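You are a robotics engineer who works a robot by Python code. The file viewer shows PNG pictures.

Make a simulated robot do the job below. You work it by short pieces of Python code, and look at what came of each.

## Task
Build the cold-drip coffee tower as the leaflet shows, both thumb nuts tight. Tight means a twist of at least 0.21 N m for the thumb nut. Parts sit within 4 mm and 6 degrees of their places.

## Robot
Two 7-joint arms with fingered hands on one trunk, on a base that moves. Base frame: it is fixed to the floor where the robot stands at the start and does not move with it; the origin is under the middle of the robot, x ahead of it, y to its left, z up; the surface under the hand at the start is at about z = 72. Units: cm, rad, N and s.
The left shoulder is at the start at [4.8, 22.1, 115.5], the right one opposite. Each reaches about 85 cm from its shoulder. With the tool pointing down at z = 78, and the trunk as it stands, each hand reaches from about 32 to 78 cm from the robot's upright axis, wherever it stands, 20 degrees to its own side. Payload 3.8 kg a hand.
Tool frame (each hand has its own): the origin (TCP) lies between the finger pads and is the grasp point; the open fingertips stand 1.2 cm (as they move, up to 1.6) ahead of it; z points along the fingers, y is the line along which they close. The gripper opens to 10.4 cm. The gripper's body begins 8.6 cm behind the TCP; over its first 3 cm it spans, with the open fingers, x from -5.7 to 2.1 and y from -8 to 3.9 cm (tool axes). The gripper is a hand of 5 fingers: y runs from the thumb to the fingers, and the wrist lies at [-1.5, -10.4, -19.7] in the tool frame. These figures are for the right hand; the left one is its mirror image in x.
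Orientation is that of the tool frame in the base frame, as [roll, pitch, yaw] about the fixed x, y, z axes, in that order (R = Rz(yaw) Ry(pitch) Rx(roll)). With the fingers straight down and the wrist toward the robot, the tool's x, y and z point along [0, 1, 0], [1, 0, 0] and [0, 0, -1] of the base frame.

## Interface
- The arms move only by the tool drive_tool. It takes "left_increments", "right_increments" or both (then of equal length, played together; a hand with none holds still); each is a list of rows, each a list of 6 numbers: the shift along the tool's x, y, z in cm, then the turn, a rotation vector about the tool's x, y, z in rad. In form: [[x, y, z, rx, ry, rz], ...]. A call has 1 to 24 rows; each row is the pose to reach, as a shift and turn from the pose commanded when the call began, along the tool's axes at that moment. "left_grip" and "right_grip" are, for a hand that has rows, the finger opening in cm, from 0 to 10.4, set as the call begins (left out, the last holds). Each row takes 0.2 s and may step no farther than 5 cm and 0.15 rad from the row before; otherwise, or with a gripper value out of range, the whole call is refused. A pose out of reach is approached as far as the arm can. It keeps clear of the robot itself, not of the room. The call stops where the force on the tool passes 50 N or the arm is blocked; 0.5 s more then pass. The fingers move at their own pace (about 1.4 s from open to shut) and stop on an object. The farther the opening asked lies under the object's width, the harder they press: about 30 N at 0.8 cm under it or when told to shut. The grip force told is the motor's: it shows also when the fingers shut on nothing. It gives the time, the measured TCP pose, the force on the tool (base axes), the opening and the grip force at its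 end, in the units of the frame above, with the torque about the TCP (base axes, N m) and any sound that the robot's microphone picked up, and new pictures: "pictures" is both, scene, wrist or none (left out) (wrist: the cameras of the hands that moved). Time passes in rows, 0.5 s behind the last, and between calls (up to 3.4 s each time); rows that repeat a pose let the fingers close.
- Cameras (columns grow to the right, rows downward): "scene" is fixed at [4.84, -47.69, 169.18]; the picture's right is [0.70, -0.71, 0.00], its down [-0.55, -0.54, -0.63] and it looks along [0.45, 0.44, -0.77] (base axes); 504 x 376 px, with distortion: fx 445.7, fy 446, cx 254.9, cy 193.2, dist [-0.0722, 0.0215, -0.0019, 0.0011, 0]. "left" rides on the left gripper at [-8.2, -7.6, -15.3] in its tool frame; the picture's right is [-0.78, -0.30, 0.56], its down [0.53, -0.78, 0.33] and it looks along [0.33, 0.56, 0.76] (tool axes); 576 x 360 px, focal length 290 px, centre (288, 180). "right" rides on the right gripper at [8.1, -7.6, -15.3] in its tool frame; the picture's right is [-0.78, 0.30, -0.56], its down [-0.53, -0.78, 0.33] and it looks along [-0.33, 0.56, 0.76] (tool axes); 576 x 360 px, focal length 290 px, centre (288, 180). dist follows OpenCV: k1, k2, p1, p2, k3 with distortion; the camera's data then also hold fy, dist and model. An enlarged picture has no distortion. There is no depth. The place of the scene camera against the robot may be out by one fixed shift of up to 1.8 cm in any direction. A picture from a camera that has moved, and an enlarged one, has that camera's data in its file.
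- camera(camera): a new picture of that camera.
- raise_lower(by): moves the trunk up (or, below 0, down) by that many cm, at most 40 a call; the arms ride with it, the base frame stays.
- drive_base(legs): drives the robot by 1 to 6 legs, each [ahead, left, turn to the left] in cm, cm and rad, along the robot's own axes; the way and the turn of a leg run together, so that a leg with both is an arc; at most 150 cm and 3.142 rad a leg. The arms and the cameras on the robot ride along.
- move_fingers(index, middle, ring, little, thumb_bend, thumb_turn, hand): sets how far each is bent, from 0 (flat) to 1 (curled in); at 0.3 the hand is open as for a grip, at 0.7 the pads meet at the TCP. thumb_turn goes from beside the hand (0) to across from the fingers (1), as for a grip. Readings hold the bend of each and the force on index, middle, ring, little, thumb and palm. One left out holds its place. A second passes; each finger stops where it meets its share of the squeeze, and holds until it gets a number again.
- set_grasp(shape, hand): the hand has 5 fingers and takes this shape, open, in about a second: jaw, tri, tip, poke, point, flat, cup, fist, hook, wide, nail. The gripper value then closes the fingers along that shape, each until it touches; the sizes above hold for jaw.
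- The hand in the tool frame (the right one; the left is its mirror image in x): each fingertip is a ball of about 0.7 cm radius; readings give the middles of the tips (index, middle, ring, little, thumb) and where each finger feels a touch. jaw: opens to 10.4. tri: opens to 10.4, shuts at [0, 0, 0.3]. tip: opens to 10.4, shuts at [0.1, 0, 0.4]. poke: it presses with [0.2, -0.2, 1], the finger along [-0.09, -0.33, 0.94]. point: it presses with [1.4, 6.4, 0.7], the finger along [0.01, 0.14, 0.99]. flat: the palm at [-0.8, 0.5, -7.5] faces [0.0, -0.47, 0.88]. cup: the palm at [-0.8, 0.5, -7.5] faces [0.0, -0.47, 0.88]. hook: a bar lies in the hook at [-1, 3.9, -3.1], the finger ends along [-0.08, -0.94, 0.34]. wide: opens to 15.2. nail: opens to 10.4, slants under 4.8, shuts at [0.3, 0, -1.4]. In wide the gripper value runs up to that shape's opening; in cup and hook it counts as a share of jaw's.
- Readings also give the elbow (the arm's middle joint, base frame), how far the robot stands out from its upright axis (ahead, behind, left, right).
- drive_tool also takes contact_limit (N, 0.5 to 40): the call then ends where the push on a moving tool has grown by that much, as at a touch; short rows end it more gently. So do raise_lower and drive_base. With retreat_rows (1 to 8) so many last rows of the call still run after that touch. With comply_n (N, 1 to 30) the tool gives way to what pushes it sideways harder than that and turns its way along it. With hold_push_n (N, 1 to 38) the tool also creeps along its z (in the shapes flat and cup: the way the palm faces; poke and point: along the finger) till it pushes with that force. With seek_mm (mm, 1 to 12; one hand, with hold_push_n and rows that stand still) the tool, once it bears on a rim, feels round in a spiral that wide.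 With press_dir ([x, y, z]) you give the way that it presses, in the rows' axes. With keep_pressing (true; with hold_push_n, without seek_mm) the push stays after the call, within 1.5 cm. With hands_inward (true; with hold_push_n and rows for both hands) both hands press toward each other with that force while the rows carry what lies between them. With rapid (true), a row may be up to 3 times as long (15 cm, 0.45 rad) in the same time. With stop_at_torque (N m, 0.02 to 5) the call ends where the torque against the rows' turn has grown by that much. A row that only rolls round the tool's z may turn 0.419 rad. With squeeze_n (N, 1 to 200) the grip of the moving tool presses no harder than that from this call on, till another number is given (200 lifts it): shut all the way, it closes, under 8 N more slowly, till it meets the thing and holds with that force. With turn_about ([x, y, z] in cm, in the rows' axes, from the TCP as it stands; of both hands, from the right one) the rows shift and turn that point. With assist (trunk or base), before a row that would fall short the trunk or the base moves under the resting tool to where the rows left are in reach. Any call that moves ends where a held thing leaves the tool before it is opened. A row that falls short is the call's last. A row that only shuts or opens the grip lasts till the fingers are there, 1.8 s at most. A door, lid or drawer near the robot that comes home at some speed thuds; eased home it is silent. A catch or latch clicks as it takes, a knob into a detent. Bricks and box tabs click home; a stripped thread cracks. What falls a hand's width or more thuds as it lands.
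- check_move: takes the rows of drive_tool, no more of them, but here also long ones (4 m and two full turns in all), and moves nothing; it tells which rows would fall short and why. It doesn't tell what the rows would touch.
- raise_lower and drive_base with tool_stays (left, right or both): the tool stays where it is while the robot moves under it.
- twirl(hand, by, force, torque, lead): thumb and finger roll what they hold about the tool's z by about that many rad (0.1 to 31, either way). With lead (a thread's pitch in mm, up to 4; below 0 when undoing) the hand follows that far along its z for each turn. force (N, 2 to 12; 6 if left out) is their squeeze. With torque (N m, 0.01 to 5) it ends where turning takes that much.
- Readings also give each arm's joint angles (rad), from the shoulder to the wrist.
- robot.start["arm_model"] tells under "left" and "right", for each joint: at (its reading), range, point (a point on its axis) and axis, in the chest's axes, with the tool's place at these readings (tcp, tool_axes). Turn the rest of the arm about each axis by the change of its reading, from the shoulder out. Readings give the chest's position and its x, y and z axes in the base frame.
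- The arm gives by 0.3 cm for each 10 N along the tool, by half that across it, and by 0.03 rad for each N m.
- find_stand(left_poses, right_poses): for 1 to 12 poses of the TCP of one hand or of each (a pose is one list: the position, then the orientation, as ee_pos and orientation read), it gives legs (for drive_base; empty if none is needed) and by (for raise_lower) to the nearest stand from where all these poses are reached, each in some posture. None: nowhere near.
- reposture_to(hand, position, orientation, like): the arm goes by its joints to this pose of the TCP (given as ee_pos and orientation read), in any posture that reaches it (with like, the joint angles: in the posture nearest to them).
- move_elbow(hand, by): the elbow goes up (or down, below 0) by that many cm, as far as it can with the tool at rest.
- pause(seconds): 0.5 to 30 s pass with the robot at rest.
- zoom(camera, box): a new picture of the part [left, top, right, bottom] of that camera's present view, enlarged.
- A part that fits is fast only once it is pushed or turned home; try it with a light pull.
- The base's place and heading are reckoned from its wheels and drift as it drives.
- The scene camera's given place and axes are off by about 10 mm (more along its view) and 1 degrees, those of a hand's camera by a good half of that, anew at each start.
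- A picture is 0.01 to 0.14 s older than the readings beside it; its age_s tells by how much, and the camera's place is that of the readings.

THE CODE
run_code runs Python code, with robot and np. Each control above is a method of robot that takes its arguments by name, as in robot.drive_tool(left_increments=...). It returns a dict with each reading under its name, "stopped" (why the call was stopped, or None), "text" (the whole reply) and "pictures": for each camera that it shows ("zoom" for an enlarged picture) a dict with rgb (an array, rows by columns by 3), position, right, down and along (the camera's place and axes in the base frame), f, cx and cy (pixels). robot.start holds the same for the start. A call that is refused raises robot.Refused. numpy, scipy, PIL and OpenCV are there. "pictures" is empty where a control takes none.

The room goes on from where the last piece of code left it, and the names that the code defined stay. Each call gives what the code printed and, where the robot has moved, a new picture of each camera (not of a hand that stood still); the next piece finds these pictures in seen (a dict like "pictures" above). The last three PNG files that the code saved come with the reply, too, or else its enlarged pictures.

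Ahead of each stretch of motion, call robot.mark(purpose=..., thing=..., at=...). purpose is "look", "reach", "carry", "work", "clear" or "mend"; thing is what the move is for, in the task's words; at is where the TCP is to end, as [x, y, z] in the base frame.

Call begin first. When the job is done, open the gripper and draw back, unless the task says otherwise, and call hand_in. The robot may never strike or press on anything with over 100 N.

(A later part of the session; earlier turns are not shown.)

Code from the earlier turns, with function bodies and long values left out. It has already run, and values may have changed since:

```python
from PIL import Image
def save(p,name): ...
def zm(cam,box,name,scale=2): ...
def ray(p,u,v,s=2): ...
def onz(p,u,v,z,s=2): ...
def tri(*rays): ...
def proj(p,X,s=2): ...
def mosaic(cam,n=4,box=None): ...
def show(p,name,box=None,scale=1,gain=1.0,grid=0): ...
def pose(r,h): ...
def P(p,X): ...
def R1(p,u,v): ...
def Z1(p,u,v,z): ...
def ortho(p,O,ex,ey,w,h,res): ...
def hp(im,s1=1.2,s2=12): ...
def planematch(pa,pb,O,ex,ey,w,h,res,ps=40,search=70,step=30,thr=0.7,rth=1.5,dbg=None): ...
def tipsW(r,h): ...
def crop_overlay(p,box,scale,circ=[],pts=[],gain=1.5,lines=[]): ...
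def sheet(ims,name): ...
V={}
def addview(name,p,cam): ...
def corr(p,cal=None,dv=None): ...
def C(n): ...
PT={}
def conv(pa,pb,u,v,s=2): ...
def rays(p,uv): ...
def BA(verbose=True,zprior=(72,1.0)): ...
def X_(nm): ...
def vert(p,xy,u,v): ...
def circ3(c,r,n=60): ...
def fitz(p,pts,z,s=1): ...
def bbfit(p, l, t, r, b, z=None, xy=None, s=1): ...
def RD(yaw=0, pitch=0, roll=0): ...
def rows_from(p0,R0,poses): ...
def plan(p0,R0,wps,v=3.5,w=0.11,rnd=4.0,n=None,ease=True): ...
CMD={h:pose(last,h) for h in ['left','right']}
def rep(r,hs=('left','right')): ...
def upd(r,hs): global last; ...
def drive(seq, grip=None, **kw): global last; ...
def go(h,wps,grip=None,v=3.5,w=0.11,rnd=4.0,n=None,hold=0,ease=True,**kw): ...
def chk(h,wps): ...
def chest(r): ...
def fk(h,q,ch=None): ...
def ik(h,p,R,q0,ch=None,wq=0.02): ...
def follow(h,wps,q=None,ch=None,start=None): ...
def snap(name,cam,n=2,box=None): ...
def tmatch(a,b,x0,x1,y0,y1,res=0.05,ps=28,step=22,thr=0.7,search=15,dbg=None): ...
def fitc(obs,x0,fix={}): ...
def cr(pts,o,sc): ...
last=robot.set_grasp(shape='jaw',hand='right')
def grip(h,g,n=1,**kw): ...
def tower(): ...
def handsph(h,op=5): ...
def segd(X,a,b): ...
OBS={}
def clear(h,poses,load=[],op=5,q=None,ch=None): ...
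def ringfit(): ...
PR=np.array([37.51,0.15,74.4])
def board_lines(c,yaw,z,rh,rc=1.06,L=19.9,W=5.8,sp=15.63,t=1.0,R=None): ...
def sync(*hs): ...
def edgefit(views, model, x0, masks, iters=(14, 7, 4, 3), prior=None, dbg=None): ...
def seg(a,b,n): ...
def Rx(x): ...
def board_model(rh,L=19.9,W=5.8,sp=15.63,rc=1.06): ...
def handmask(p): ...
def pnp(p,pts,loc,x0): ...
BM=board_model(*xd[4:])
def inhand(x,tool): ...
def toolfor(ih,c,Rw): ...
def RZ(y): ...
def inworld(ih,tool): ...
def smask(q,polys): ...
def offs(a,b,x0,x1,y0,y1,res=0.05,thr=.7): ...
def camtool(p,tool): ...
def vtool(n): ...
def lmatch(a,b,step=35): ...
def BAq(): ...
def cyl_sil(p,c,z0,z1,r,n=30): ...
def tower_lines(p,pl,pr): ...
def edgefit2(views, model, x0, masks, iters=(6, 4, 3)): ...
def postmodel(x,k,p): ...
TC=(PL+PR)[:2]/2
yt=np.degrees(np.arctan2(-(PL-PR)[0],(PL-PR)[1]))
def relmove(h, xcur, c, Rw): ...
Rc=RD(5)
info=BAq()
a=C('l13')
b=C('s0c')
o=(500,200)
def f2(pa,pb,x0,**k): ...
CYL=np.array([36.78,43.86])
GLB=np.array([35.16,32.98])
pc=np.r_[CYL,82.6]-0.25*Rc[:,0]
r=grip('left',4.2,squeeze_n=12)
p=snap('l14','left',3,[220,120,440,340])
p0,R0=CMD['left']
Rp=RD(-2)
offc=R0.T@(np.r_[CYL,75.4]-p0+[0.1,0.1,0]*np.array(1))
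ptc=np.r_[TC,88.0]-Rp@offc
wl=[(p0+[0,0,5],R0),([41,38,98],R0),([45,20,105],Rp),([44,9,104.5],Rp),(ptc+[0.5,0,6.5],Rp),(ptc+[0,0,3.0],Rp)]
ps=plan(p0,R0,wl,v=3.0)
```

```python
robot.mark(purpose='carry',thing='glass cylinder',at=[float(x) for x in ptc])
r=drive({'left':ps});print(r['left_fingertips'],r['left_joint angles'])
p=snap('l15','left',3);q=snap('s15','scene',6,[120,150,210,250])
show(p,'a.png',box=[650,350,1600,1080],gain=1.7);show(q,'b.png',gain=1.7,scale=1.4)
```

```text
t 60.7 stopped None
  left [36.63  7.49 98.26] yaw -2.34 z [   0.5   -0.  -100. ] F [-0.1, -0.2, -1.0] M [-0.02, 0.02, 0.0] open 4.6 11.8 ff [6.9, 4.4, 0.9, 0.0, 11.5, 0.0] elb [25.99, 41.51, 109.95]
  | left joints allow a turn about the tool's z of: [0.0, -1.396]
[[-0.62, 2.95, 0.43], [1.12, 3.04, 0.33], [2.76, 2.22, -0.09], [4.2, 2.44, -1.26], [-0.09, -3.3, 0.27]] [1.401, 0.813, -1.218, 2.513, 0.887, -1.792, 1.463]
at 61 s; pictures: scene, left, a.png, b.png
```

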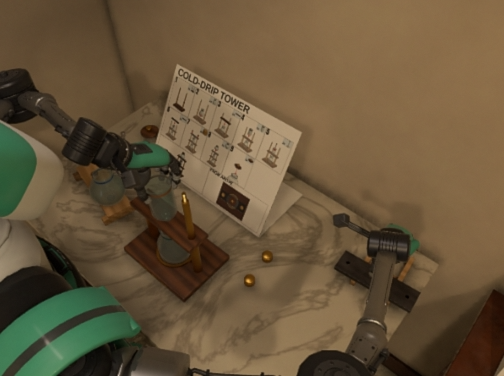

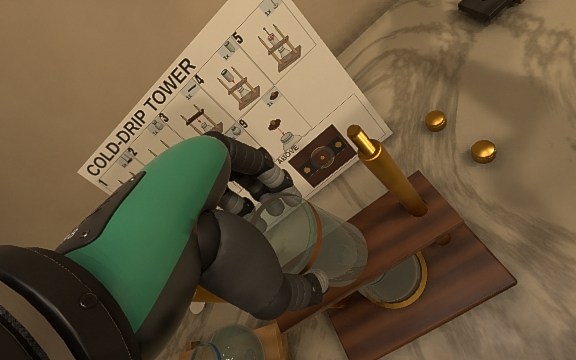

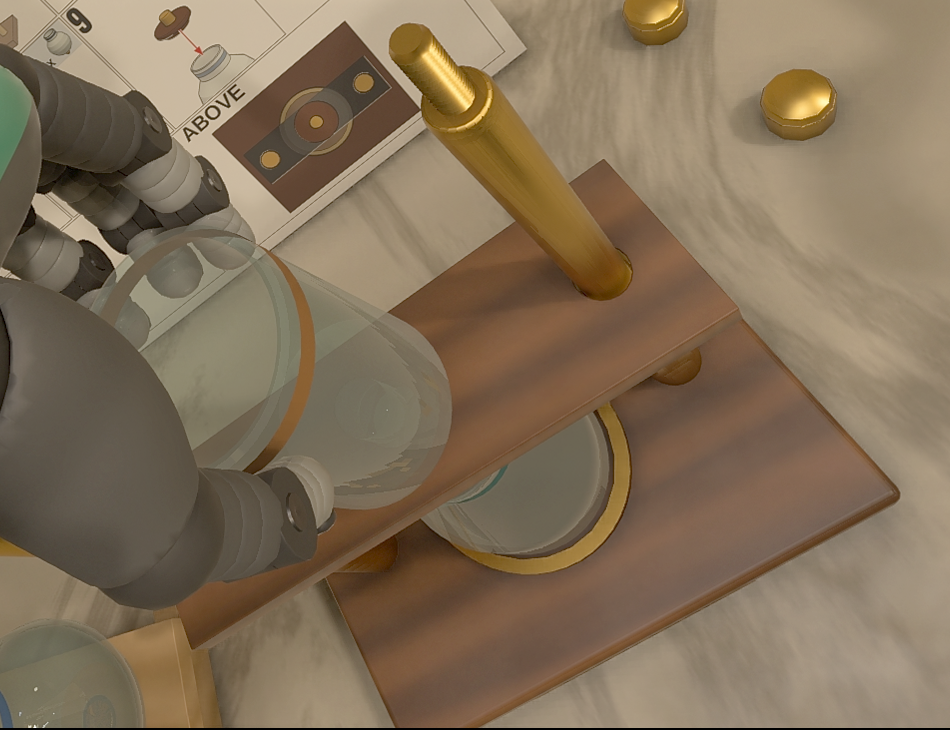

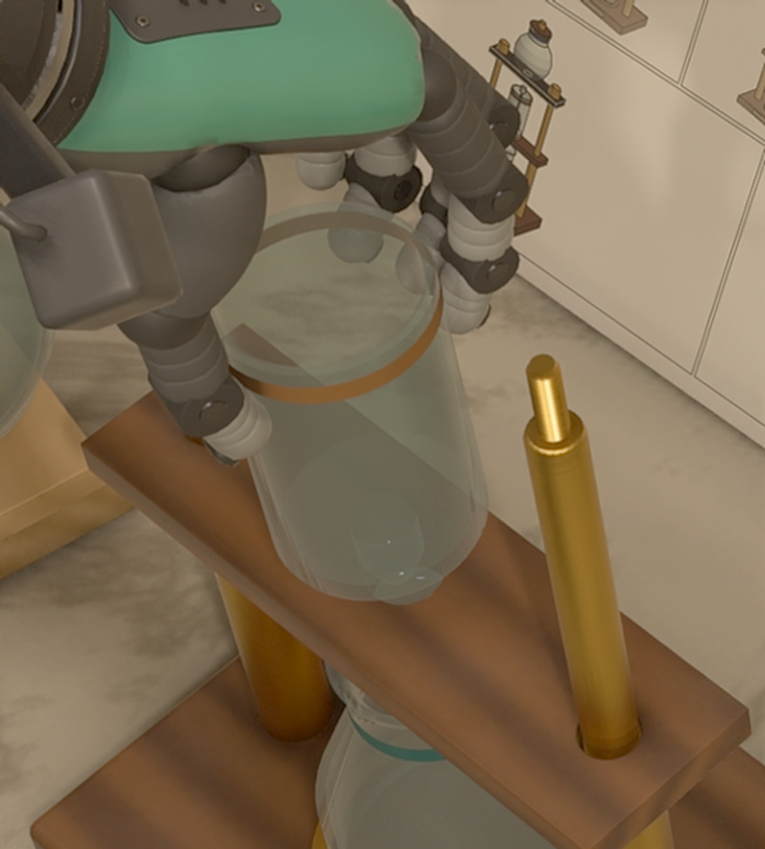

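```python
tmatch('s0','l15',20,65,-30,10,thr=.65);tmatch('r1','l15',25,65,-30,5,thr=.65);lmatch('s7','l15',30);lmatch('r9','l15',30)
BAq()
a=C('l15');b=C('s15');o=(650,350)
def f2(pa,pb,x0,sb=1.4,sa=1,**k): return fitc([(a,cr(pa,o,sa)),(b,cr(pb,(0,0),sb))],x0,**k)
bd=f2([(315,345),(309,305),(290,265),(308,400),(287,445),(255,473)],[(245,388),(275,400),(315,403),(370,391),(420,358),(442,315)],[37,8,99,2.85]);print(bd)
bt=f2([(452,410),(445,372),(425,337),(442,455),(410,492),(360,509)],[(285,565),(315,590),(360,600),(445,574),(475,545),(487,510)],[37,8,91,2.8]);print(bt)
allm=lambda uv:np.ones(len(uv),bool)
xm=edgefit([C('s13'),a],BM,np.r_[TC,88,0,0,yt],[allm,handmask(a)],iters=(4,3,2));print(xm,TC)
print(vtool('l15')[0],pose(last,'left')[0])
Image.fromarray(crop_overlay(b,[120,120,420,480],2.5,lines=[circ3(bd[0][:3],bd[0][3]),circ3(bt[0][:3],bt[0][3]),circ3(xm[:3],1.04)],gain=1.8)).save('a.png')
```

```text
s0 l15 81
r1 l15 106
s7 l15 leaf 124
r9 l15 leaf 108
scene [ 1.81 -1.1   2.13] [0.48 0.31 0.07] sd [0.11 0.07 0.11] [0.04 0.05 0.05]
left [-0.64 -0.34 -1.33] [-0.01  0.1   0.04] sd [0.07 0.07 0.09] [0.08 0.08 0.08]
right [-0.4  -0.27 -0.55] [ 0.51  0.49 -0.65] sd [0.07 0.06 0.08] [0.07 0.07 0.07]
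table 72.06 0.1
[('r0r9', 0.005), ('s7r10', 0.01), ('r9r10', 0.008), ('s0l13', 0.011), ('s7l15', 0.009), ('r9l15', 0.009)]
(array([36.47,  7.79, 99.37,  2.83]), np.float64(0.043))
(array([36.52,  7.7 , 91.46,  2.76]), np.float64(0.039))
edgefit n [310, 200] med 0.24 sd [0.01 0.01 0.01 0.07 0.18 0.05]
[36.94  7.93 88.24  0.17 -0.13  3.31] [36.98  8.01]
[36.49  7.48 98.37] [36.63  7.49 98.26]
at 61 s; pictures: a.png
```

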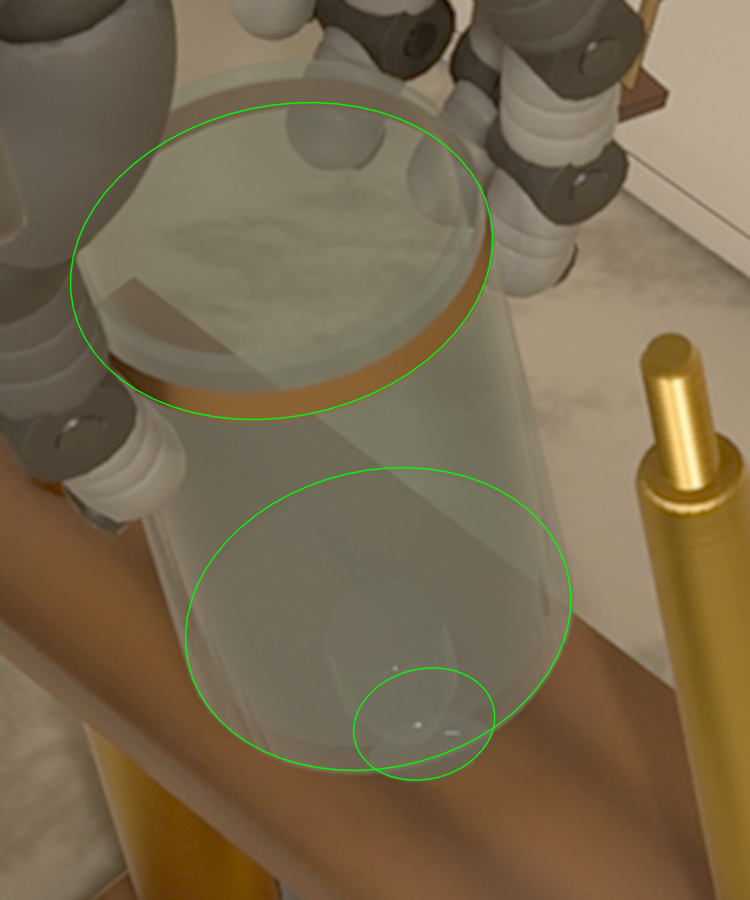

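```python
sync('left');p0,R0=CMD['left'];d=np.array([0.43,0.25,0])
ps=[(p0+d*u+[0,0,-z],R0) for u,z in [(.6,0.1),(1,0.4),(1,0.9),(1,1.5),(1,2.1),(1,2.6),(1,2.9),(1,3.15),(1,3.4),(1,3.65)]]
r=drive({'left':ps},contact_limit=3);print(r['left_fingertips'])
p=snap('l16','left',3,[220,170,410,340]);q=snap('s16','scene',6,[130,175,214,238])
sheet([crop_overlay(p,[0,0,p['rgb'].shape[1],p['rgb'].shape[0]],1.1,gain=1.8),crop_overlay(q,[50,0,400,376],1.8,gain=1.8,lines=[circ3([*xm[:2],88.3],2.8),circ3([*xm[:2],88.2+8.1],2.83)])],'a.png')
```

```text
t 63.2 stopped stopped in row 10 (left hand): the force on the tool changed by as much as was asked; the commanded pose now lies on the row's line, as far along as the tool got
  left [37.2   7.81 95.25] yaw -2.34 z [   0.5   -0.  -100. ] F [-0.1, -0.3, -0.1] M [-0.03, 0.04, -0.02] open 4.56 11.4 ff [6.7, 4.5, 1.2, 0.1, 11.3, 0.1] elb [25.35, 41.98, 108.87]
  | left joints allow a turn about the tool's z of: [0.0, -1.396]
  | stopped in row 10 (left hand): the force on the tool changed by as much as was asked; the commanded pose now lies on the row's line, as far along as the tool got
[[-0.62, 2.95, 0.43], [1.12, 3.04, 0.33], [2.63, 2.26, 0.05], [4.2, 2.44, -1.26], [-0.07, -3.35, 0.29]]
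at 63 s; pictures: scene, left, a.png
```

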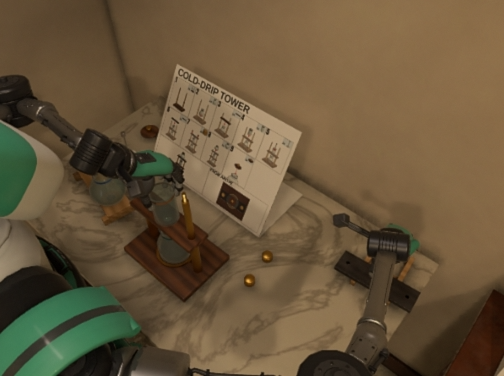

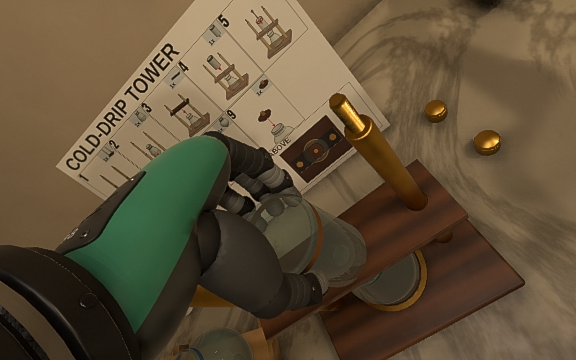

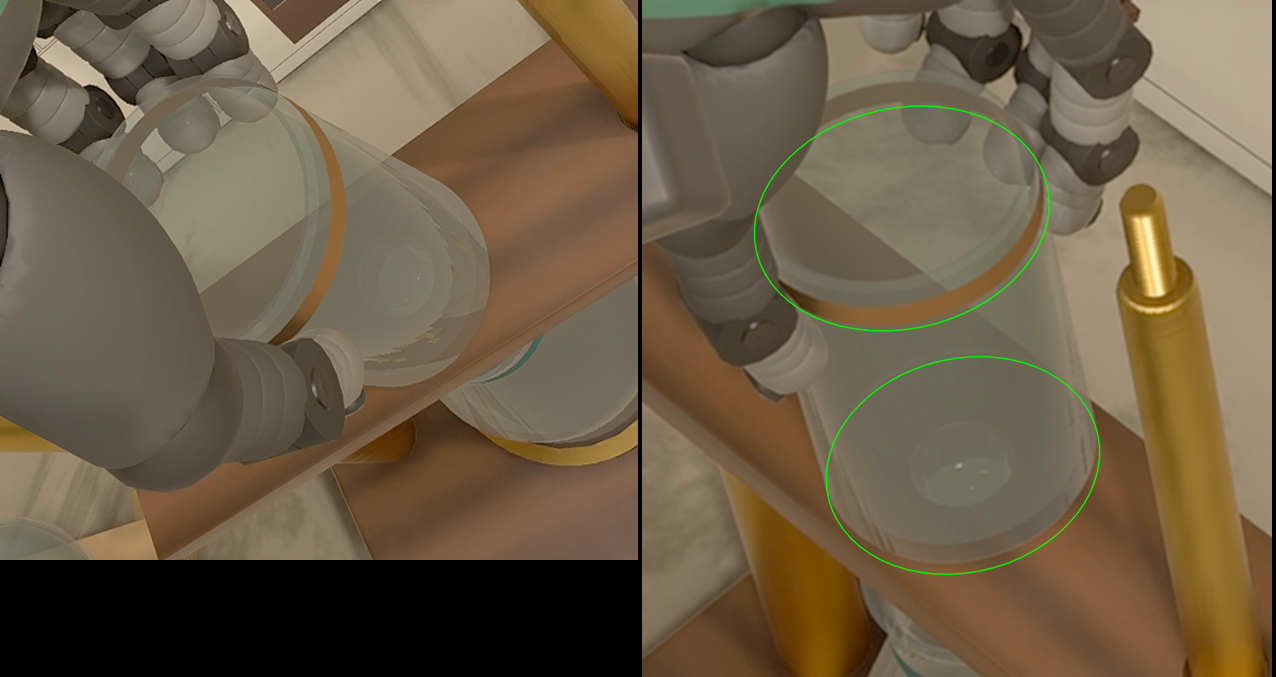

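```python
OBS.pop('filter')
FK=X_('fk');print(FK)
sync('left');p0,R0=CMD['left'];Rf=RD(5)
pf=np.r_[FK[:2],FK[2]-0.05]+0.1*Rf[:,0]
wl=[(p0+[0,0,5],R0),([42,9,105],R0),([46,20,105],R0),(pf+[0,-3,12],Rf),(pf+[0,0,3.5],Rf)]
ps=plan(p0,R0,wl,v=3.4);print(len(ps));clear('left',ps,op=7.5)
robot.mark(purpose='clear',thing='glass cylinder',at=[42,9,105])
r=grip('left',7.4)
robot.mark(purpose='reach',thing='filter',at=[float(x) for x in pf])
r=drive({'left':ps})
last=robot.set_grasp(shape='tip',hand='left');print(last['left_fingertips'],last['left_opening'])
p=snap('l17','left',3);q=snap('s17','scene',5,[105,120,215,280])
show(p,'a.png',box=[600,300,1400,1080],gain=1.7)
Image.fromarray(crop_overlay(q,[0,0,q['rgb'].shape[1],q['rgb'].shape[0]],1.2,gain=1.6,lines=[circ3([*xm[:2],88.3],2.8),circ3([*xm[:2],88.2+8.1],2.83)])).save('b.png')
```

```text
[49.2  45.21 81.96]
19
{'PL': (2.3, 0, 3), 'PR': (4.8, 0, 3), 'wall': (20.2, 18, 10), 'ikerr': (-0.0, 18, 0), 'leaf': (7.2, 18, 10), 'globe': (10.5, 18, 6)} qmin [ 1.07  0.81 -1.25  1.82  0.82 -1.8   0.55] qmax [ 1.49  1.6  -0.98  2.5   1.22 -0.69  1.44]
t 64.5 stopped None
  left [37.2   7.85 95.21] yaw -2.34 z [   0.5   -0.  -100. ] F [0.7, 0.0, 0.8] M [-0.02, 0.0, 0.02] open 7.56 0.1 ff [0.0, 0.0, 0.0, 0.0, 0.1, 0.0] elb [25.13, 42.19, 108.96]
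  | left joints allow a turn about the tool's z of: [0.0, -1.396]
t 68.9 stopped None
  left [48.81 45.44 85.46] yaw 5.28 z [  -0.4    0.1 -100. ] F [-0.1, -0.6, 0.7] M [0.0, 0.01, 0.0] open 7.64 0.0 ff [0.0, 0.0, 0.0, 0.0, 0.1, 0.1] elb [7.46, 51.16, 115.25]
  | left joints allow a turn about the tool's z of: [2.967, -2.793]
[[-0.01, 5.87, 0.18], [0.94, -0.3, -4.5], [2.62, -0.72, -5.1], [3.79, -0.9, -5.73], [-0.02, -5.93, 0.24]] 9.8
at 70 s; pictures: scene, left, a.png, b.png
```

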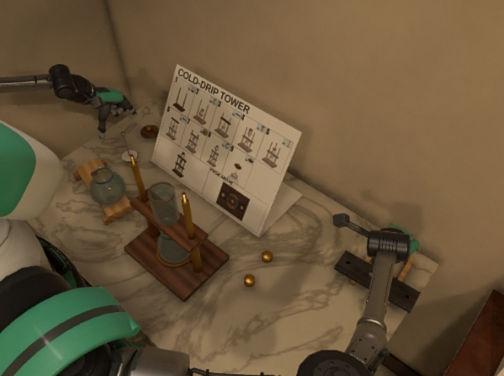

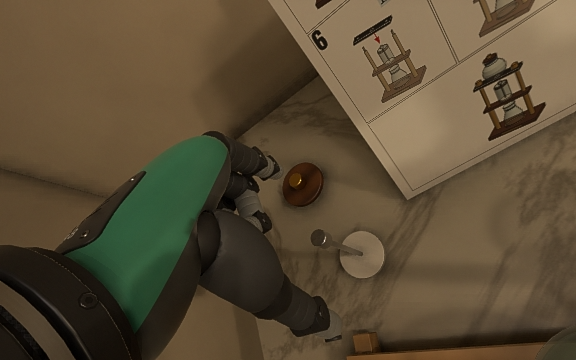

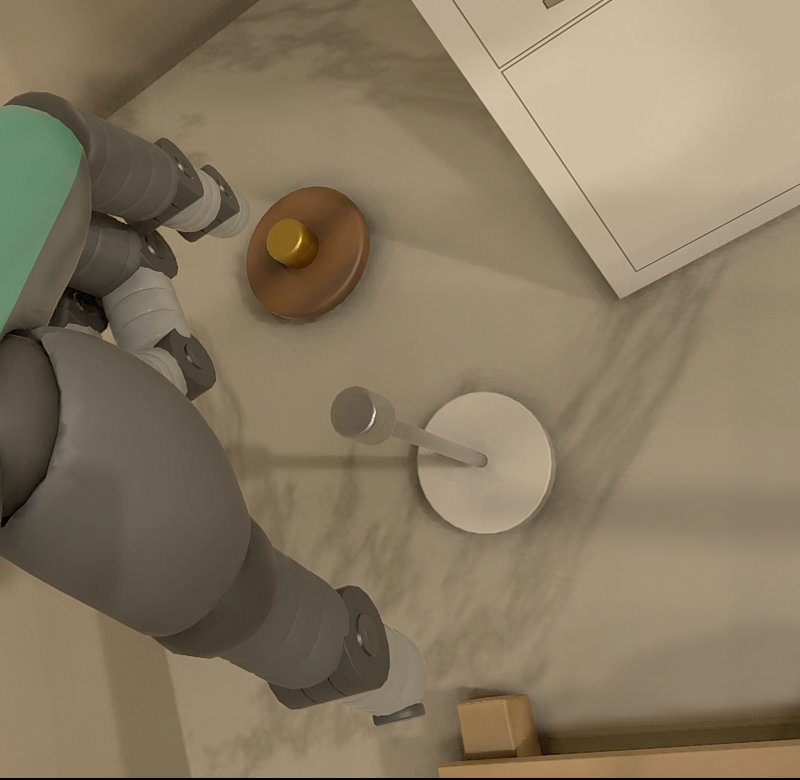

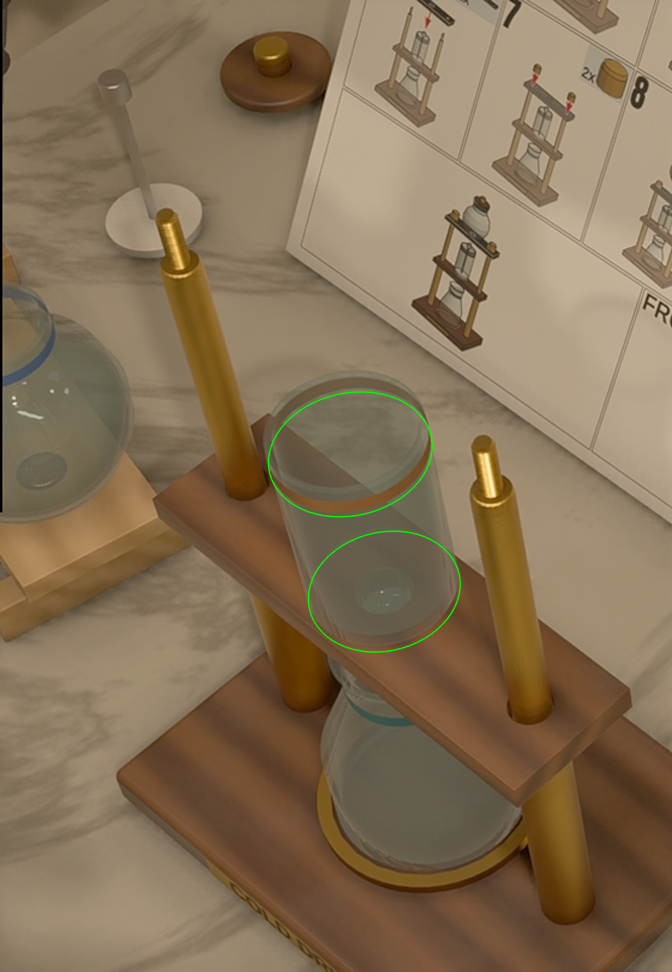

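```python
tmatch('s0','l17',35,70,25,60,thr=.65);tmatch('l13','l17',35,70,25,60,thr=.65);lmatch('l6','l17',20)
PT['fk']['l17']=(954,711);PT['lk']['l17']=(885,540)
info=BAq();print(info['fk'],info['lk']);FK=X_('fk')
CMD['left']=vtool('l17');print(CMD['left'][0],pose(last,'left')[0])
pf=np.r_[FK[:2],FK[2]-0.1]+0.05*Rf[:,0]
r=go('left',[(pf+[0,0,2],Rf),(pf,Rf)],grip=3.4,n=6,rnd=1)
print(r['left_fingertips'])
def tipsV(n,r=None):
    p,R=vtool(n);return p+np.array((r or last)[V[n]['cam']+'_fingertips'])@R.T
p=snap('l18','left',3);q=snap('s18','scene',6,[85,100,169,163])
tmatch('l17','l18',35,70,25,60,thr=.65);tmatch('s0','l18',35,70,25,60,thr=.65);BAq();p=C('l18');q=C('s18');t=tipsV('l18');print(t[[0,4]],FK)
sheet([crop_overlay(p,[740,500,1040,860],2,[(x,.6) for x in t],lines=[circ3(FK,.72)],gain=1.7),crop_overlay(q,[100,50,400,350],2.2,[(x,.6) for x in t],lines=[circ3(FK,.72)],gain=1.7)],'a.png')
```

```text
s0 l17 26
l13 l17 66
l6 l17 leaf 80
scene [ 1.83 -1.12  2.15] [0.47 0.3  0.07] sd [0.11 0.07 0.1 ] [0.03 0.05 0.05]
left [-0.66 -0.36 -1.35] [-0.02  0.08  0.06] sd [0.06 0.06 0.09] [0.07 0.07 0.07]
right [-0.4  -0.28 -0.56] [ 0.5   0.49 -0.65] sd [0.06 0.06 0.08] [0.07 0.07 0.07]
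table 72.08 0.1
[('s7r10', 0.011), ('r9r10', 0.008), ('s0l13', 0.012), ('s7l15', 0.009), ('r9l15', 0.009), ('l6l17', 0.007)]
(array([49.22, 45.21, 81.96]), [0.08, 0.04, 0.05, 0.07]) (array([59.86, 49.19, 74.67]), [0.02, 0.01, 0.03])
[48.64 45.22 85.5 ] [48.82 45.41 85.49]
t 71.5 stopped None
  left [49.65 45.35 81.75] yaw 5.28 z [  -0.4    0.1 -100. ] F [-0.3, 0.4, -0.3] M [0.01, 0.0, -0.01] open 3.28 0.1 ff [0.0, 0.0, 0.0, 0.0, 0.1, 0.0] elb [8.63, 50.83, 113.58]
  | left joints allow a turn about the tool's z of: [0.175, -2.967]
[[-0.13, 1.92, 0.3], [0.9, -0.4, -4.89], [2.47, -0.75, -5.74], [3.58, -0.74, -6.25], [-0.1, -1.9, 0.16]]
l17 l18 116
s0 l18 28
scene [ 1.8  -1.15  2.14] [0.45 0.31 0.07] sd [0.11 0.07 0.1 ] [0.03 0.05 0.05]
left [-0.63 -0.35 -1.36] [-0.02  0.06  0.07] sd [0.06 0.06 0.09] [0.07 0.07 0.07]
right [-0.4  -0.28 -0.56] [ 0.5   0.5  -0.65] sd [0.06 0.06 0.08] [0.07 0.07 0.07]
table 72.08 0.09
[('s7r10', 0.011), ('r9r10', 0.008), ('s0l13', 0.012), ('s7l15', 0.009), ('r9l15', 0.009), ('l6l17', 0.006)]
[[51.25 45.22 81.42]
 [47.44 44.9  81.56]] [49.22 45.21 81.96]
at 72 s; pictures: scene, left, a.png
```

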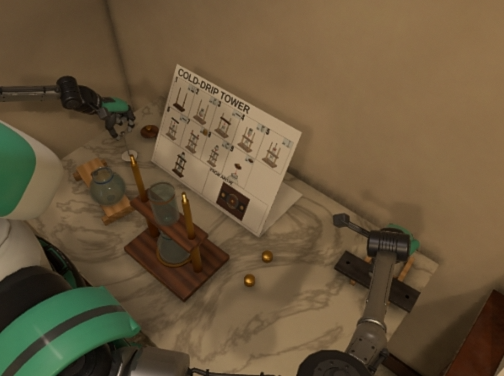

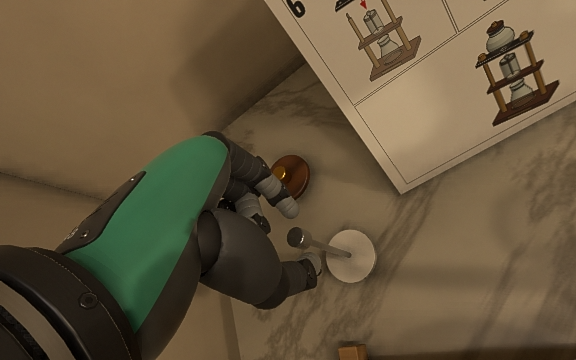

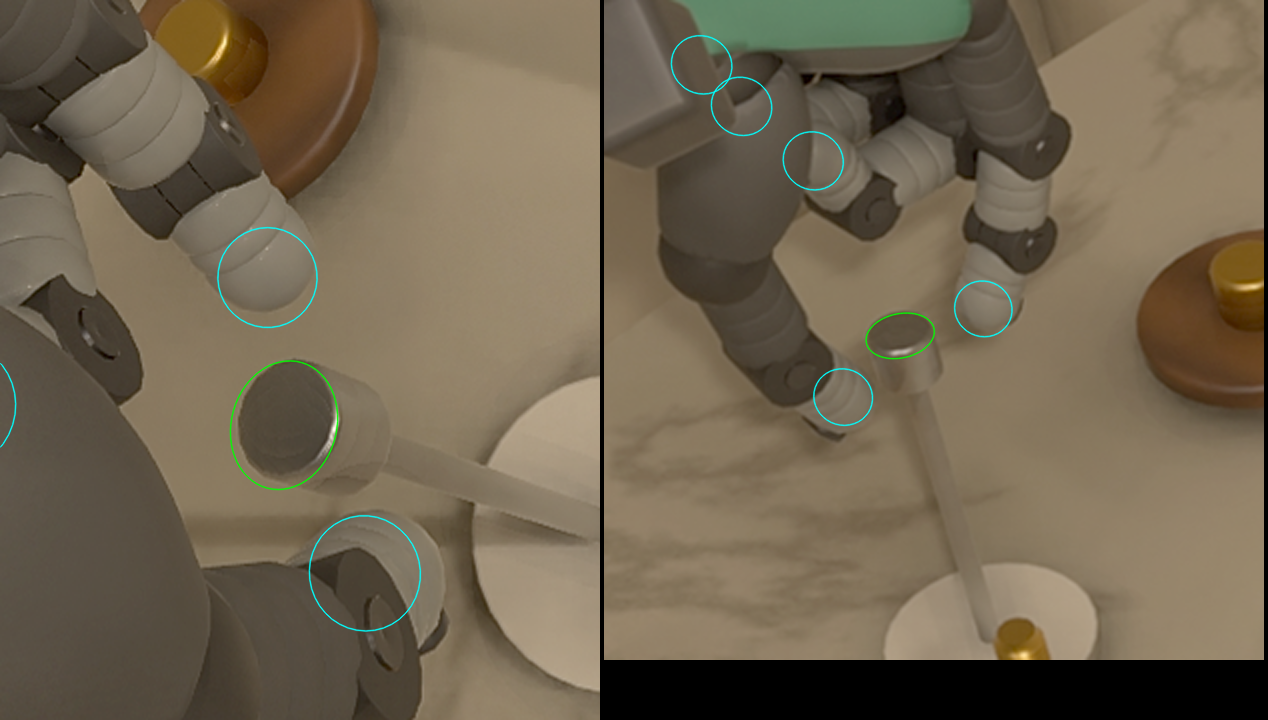

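```python
sync('left');p0,R0=CMD['left']
r=drive({'left':[(p0+[-0.08,0.17,0.05],R0)]*6},{'left':0.3},squeeze_n=7)
print(r['left_fingertips'],r.get('left_touch'))
p=snap('l19','left',4,[250,190,394,290]);q=snap('s19','scene',6,[85,100,169,163])
sheet([crop_overlay(p,[0,0,576,400],1.3,gain=1.7),crop_overlay(q,[130,100,330,376],2,gain=1.7,lines=[circ3(FK,.72),circ3([49.23,45.29,72.7],2.39)])],'a.png')
```

```text
t 73.2 stopped None
  left [49.45 45.35 81.86] yaw 5.28 z [  -0.3    0.2 -100. ] F [0.1, 0.0, -0.1] M [-0.03, -0.04, 0.04] open 1.16 6.6 ff [6.3, 0.0, 0.0, 0.0, 6.0, 0.0] elb [8.53, 51.0, 113.51]
  | left joints allow a turn about the tool's z of: [0.175, -2.967]
[[-0.08, 1.12, 0.39], [0.83, -0.3, -5.09], [2.49, -0.76, -5.95], [3.56, -0.82, -6.57], [0.01, -1.38, 0.21]] [[-0.1, 0.75, 0.39], None, None, None, [-0.1, -0.73, 0.34]]
at 73 s; pictures: scene, left, a.png
```

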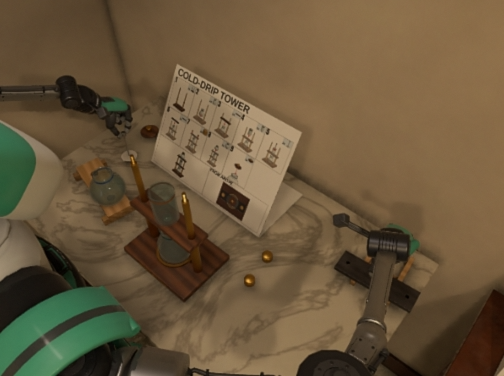

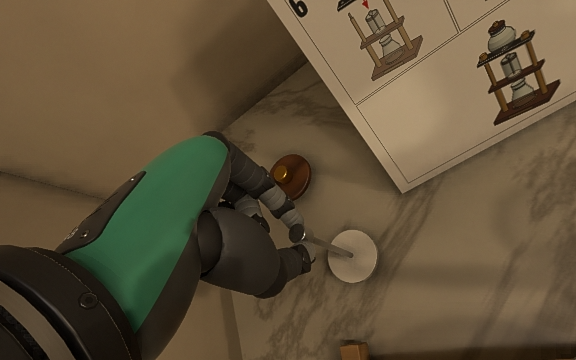

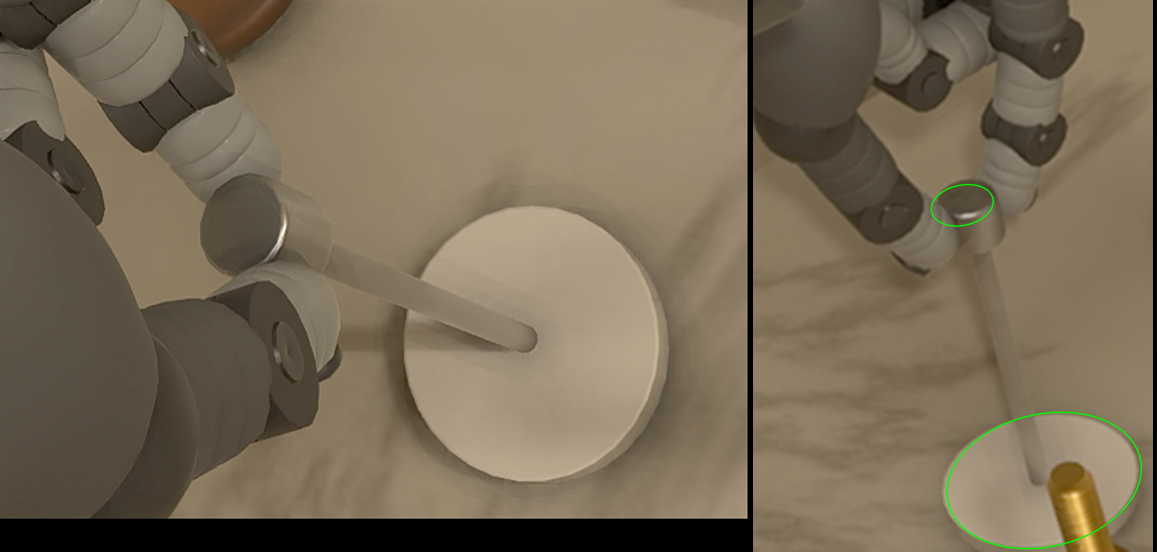

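```python
sync('left');p0,R0=CMD['left'];Rp=RD(-2)
ptf=np.r_[xm[:2],108.0]+[0.1,0.2,0]
wl=[(p0+[0,0,6],R0),([47,32,103],RD(2)),([45,16,108.8],Rp),([41.5,8.5,108.8],Rp),(ptf,Rp)]
chk('left',wl+[(ptf-[0,0,9],Rp)])
OBS['cyl']=([*xm[:2],90],[*xm[:2],94.3],2.9)
ps=plan(p0,R0,wl,v=3.0);print(len(ps));clear('left',ps,op=1.5,load=[[0,0,5,.4]]+[[2*np.cos(a),2*np.sin(a),9.5,.45] for a in np.arange(8)*np.pi/4]);
```

```text
every row is in reach
left fingertips at the last pose, as now bent (base frame): [[37.9, 8.3, 98.7], [36.5, 9.3, 104.1], [36.2, 10.9, 104.9], [36.2, 12.0, 105.6], [35.5, 8.5, 98.8]]
21
{'PL': (4.4, 20, 15), 'PR': (4.6, 20, 19), 'wall': (22.3, 1, 3), 'ikerr': (-0.0, 20, 0), 'leaf': (5.3, 0, 19), 'globe': (8.3, 6, 21), 'cyl': (1.1, 19, 21)} qmin [ 0.92  0.73 -1.15  1.78  1.11 -1.96  0.54] qmax [ 1.55  1.6  -0.85  2.41  1.24 -0.66  1.39]
at 73 s; pictures: scene
```

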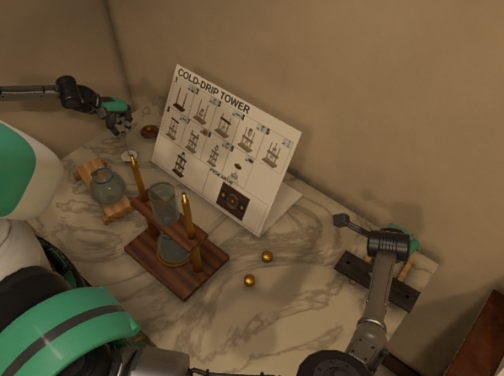

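```python
robot.mark(purpose='carry',thing='filter',at=[float(ptf[0]),float(ptf[1]),98.4])
r=drive({'left':ps});print(r['left_fingertips'],r['left_joint angles'],r['chest position'])
p=snap('l20','left',3);q=snap('s20','scene',6,[115,130,205,225])
show(p,'a.png',box=[750,500,1400,1080],gain=1.7,scale=1.4);show(q,'b.png',gain=1.7,scale=1.4)
```

```text
t 77.9 stopped None
  left [ 36.98   8.37 107.97] yaw -1.94 z [   0.3   -0.3 -100. ] F [0.2, -0.8, -1.4] M [0.04, 0.01, 0.0] open 1.0 7.1 ff [5.8, 0.0, 0.1, 0.0, 5.7, 0.0] elb [26.17, 42.2, 118.33]
  | left joints allow a turn about the tool's z of: [4.189, -2.269]
[[-0.08, 1.12, 0.39], [0.91, -0.25, -5.9], [2.5, -0.54, -6.51], [3.7, -0.56, -7.14], [-0.05, -1.21, 0.3]] [1.784, 0.836, -1.173, 2.426, 1.292, -1.796, 1.452] [0.83, -0.17, 116.01]
at 78 s; pictures: scene, left, a.png, b.png
```

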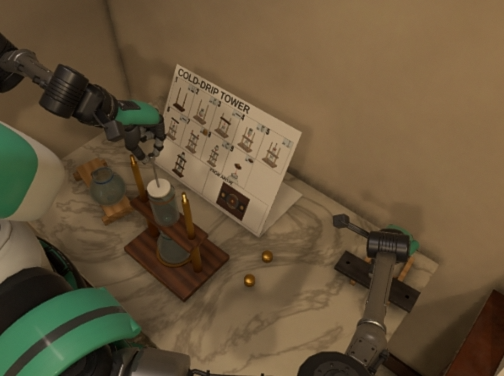

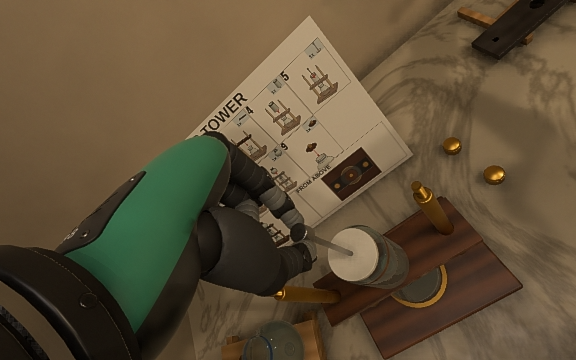

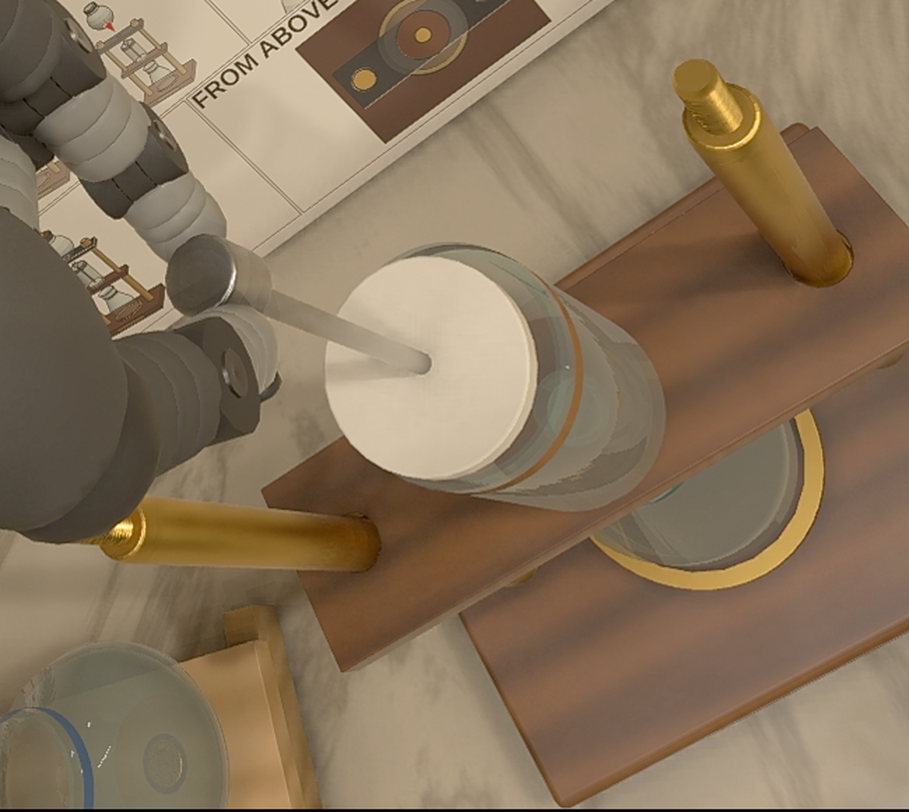

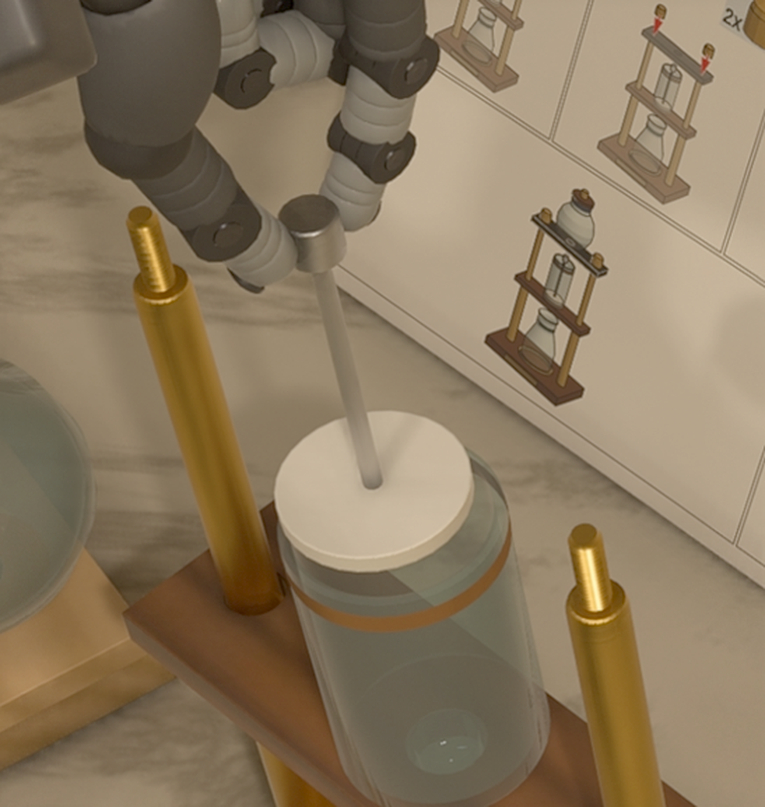

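```python
tmatch('s0','l20',20,65,-30,10,thr=.65);tmatch('l15','l20',20,65,-30,5,thr=.65);lmatch('s7','l20',30);lmatch('l15','l20',30)
BAq()
a=C('l20');b=C('s20');o=(750,500)
dk=f2([(325,372),(350,295),(427,254),(500,285),(530,365),(503,445),(428,480),(355,445)],[(275,497),(300,443),(383,410),(450,432),(472,477),(440,533),(362,558),(297,537)],[37,8,98.7,2.4],sa=1.4);print('disc',dk)
bd=f2([(583,375),(573,322),(550,285),(570,430),(535,473),(490,495)],[(292,600),(330,622),(380,631),(440,621),(490,588),(512,540)],[37,8,96.3,2.83],sa=1.4);print('band',bd)
kn=tri(R1(a,750+199/1.4,500+274/1.4),R1(b,307/1.4,214/1.4));print('knob',kn)
print('studR',tri(R1(a,750+694/1.4,500+76/1.4),R1(b,584/1.4,535/1.4)),PR)
```

```text
s0 l20 113
l15 l20 188
s7 l20 leaf 155
l15 l20 leaf 127
scene [ 1.8  -1.15  2.15] [0.45 0.31 0.07] sd [0.1  0.06 0.1 ] [0.03 0.05 0.05]
left [-0.63 -0.36 -1.37] [-0.03  0.06  0.07] sd [0.06 0.06 0.09] [0.07 0.07 0.07]
right [-0.4  -0.28 -0.57] [ 0.5   0.5  -0.65] sd [0.06 0.06 0.08] [0.07 0.06 0.06]
table 72.09 0.09
[('s0l13', 0.012), ('s7l15', 0.009), ('r9l15', 0.009), ('l6l17', 0.006), ('s7l20', 0.008), ('l15l20', 0.006)]
disc (array([36.84,  8.23, 98.69,  2.39]), np.float64(0.041))
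band (array([37.09,  8.25, 96.25,  2.91]), np.float64(0.103))
knob (array([ 36.83,   8.12, 108.12]), [0.04, 0.04])
studR (array([ 37.45,   0.2 , 102.92]), [0.02, 0.02]) [37.49  0.21 74.4 ]
at 78 s; pictures: none, as the robot has not moved
```

```python
def bandmodel(x,k,p):
    c=np.array([x[0],x[1],x[2]]);d=p['position'][:2]-c[:2];a0=np.arctan2(d[1],d[0]);th=a0+np.linspace(-1.15,1.15,50)
    arc=lambda z,r:np.stack([c[0]+r*np.cos(th),c[1]+r*np.sin(th),0*th+z],1)
    return [arc(c[2],x[3]),arc(c[2]+x[4],x[3])]+(cyl_sil(p,c,90,95,x[3]-0.02) if k!=0 else [])
xb_=edgefit2([a,b,C('s17')],bandmodel,[37.05,8.15,96.25,2.85,0.5],[None,None,None],iters=(4,3,2));print(xb_)
sheet([crop_overlay(a,[960,650,1260,900],2,lines=bandmodel(xb_,1,a),gain=1.7),crop_overlay(b,[170,270,420,576],2,lines=bandmodel(xb_,1,b),gain=1.7)],'a.png')
```

```text
n [97, 156, 156] med [0.22, 0.04, 0.02] sd [0.01 0.01 0.01 0.   0.01]
[37.05  8.16 96.25  2.82  0.56]
at 78 s; pictures: a.png
```

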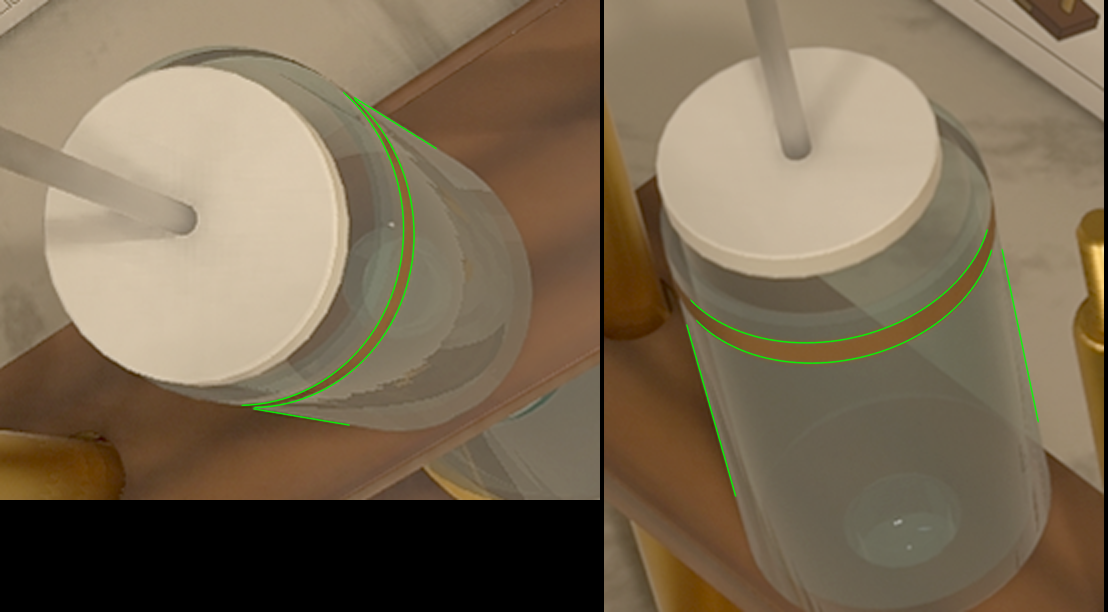

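```python
sync('left');p0,R0=CMD['left'];d=np.array([0.17,-0.05,0])
ps=[(p0+d*u+[0,0,-z],R0) for u,z in [(1,0.15),(1,0.5),(1,0.9),(1,1.3),(1,1.8),(1,2.4),(1,3.0)]]
r=drive({'left':ps},contact_limit=2.5);print(r['left_fingertips'])
p=snap('l21','left',4,[270,200,414,290]);q=snap('s21','scene',6,[120,155,204,218])
sheet([crop_overlay(p,[0,0,576,360],1.2,gain=1.7),crop_overlay(q,[100,0,400,376],1.6,gain=1.7)],'a.png')
```

```text
t 79.7 stopped None
  left [ 36.9    8.25 105.15] yaw -2.11 z [   0.6   -0.1 -100. ] F [0.7, 0.0, -0.5] M [0.01, -0.01, 0.0] open 1.07 7.3 ff [6.2, 0.0, 0.1, 0.0, 5.9, 0.0] elb [25.94, 42.19, 116.88]
  | left joints allow a turn about the tool's z of: [4.189, -2.269]
[[-0.08, 1.12, 0.39], [0.91, -0.25, -5.9], [2.5, -0.54, -6.51], [3.7, -0.56, -7.14], [-0.05, -1.21, 0.3]]
at 80 s; pictures: scene, left, a.png
```

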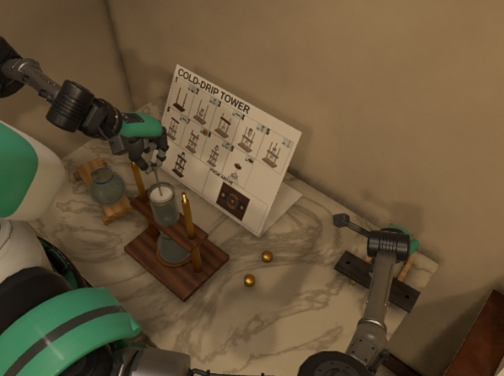

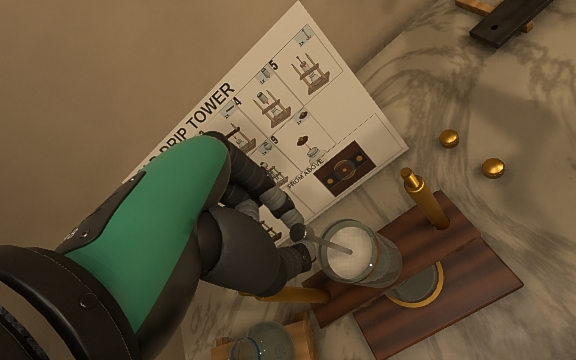

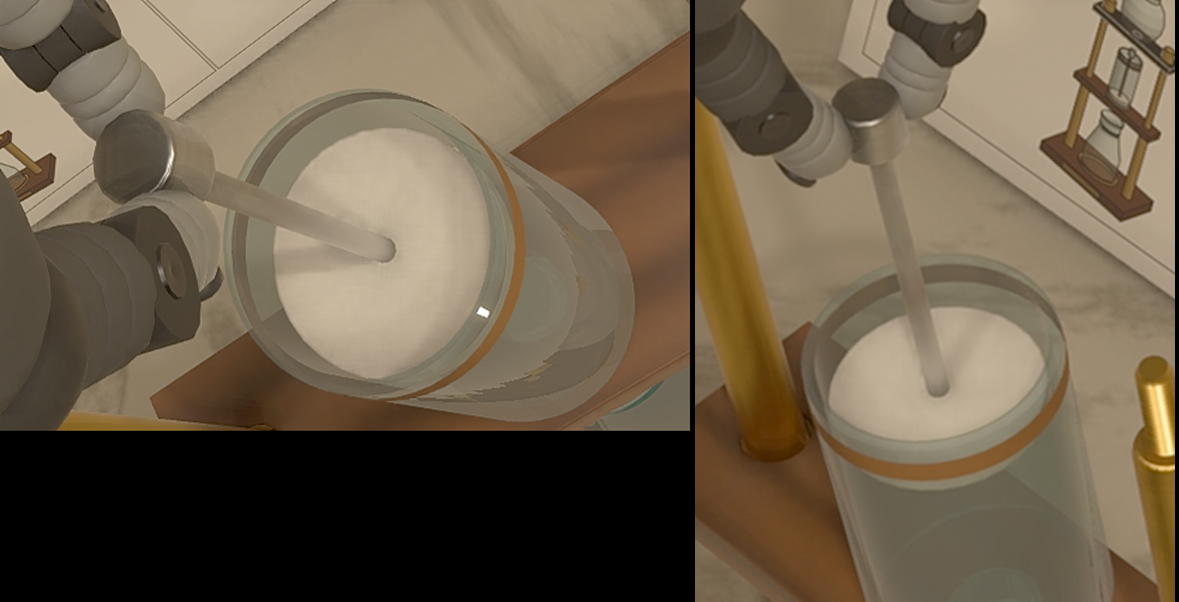

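```python
sync('left');p0,R0=CMD['left'];d=np.array([0.15,0.0,0])
ps=[(p0+d*min(1,z/3)+[0,0,-z],R0) for z in [0.5,1.5,3,4.5,5.6,6.2,6.5,6.75,7.0,7.2]]
r=drive({'left':ps},contact_limit=2.5);print(r['left_fingertips'])
p=snap('l22','left',4,[260,200,404,290]);q=snap('s22','scene',6,[125,170,209,233])
sheet([crop_overlay(p,[0,0,576,360],1.2,gain=1.7),crop_overlay(q,[70,0,370,376],1.6,gain=1.7,lines=[circ3([37.05,8.16,89.1],2.39)])],'a.png')
```

```text
t 83.4 stopped stopped in row 10 (left hand): the force on the tool changed by as much as was asked; the commanded pose now lies on the row's line, as far along as the tool got
  left [37.14  8.41 98.42] yaw -2.11 z [   0.4   -0.1 -100. ] F [-0.7, -0.1, -0.4] M [-0.03, -0.03, -0.01] open 1.12 7.0 ff [6.3, 0.0, 0.0, 0.0, 6.1, 0.1] elb [25.25, 43.13, 114.39]
  | left joints allow a turn about the tool's z of: [0.0, -2.094]
  | stopped in row 10 (left hand): the force on the tool changed by as much as was asked; the commanded pose now lies on the row's line, as far along as the tool got
[[-0.08, 1.12, 0.39], [0.91, -0.25, -5.9], [2.5, -0.54, -6.51], [3.7, -0.56, -7.14], [0.08, -1.16, 0.13]]
at 83 s; pictures: scene, left, a.png
```

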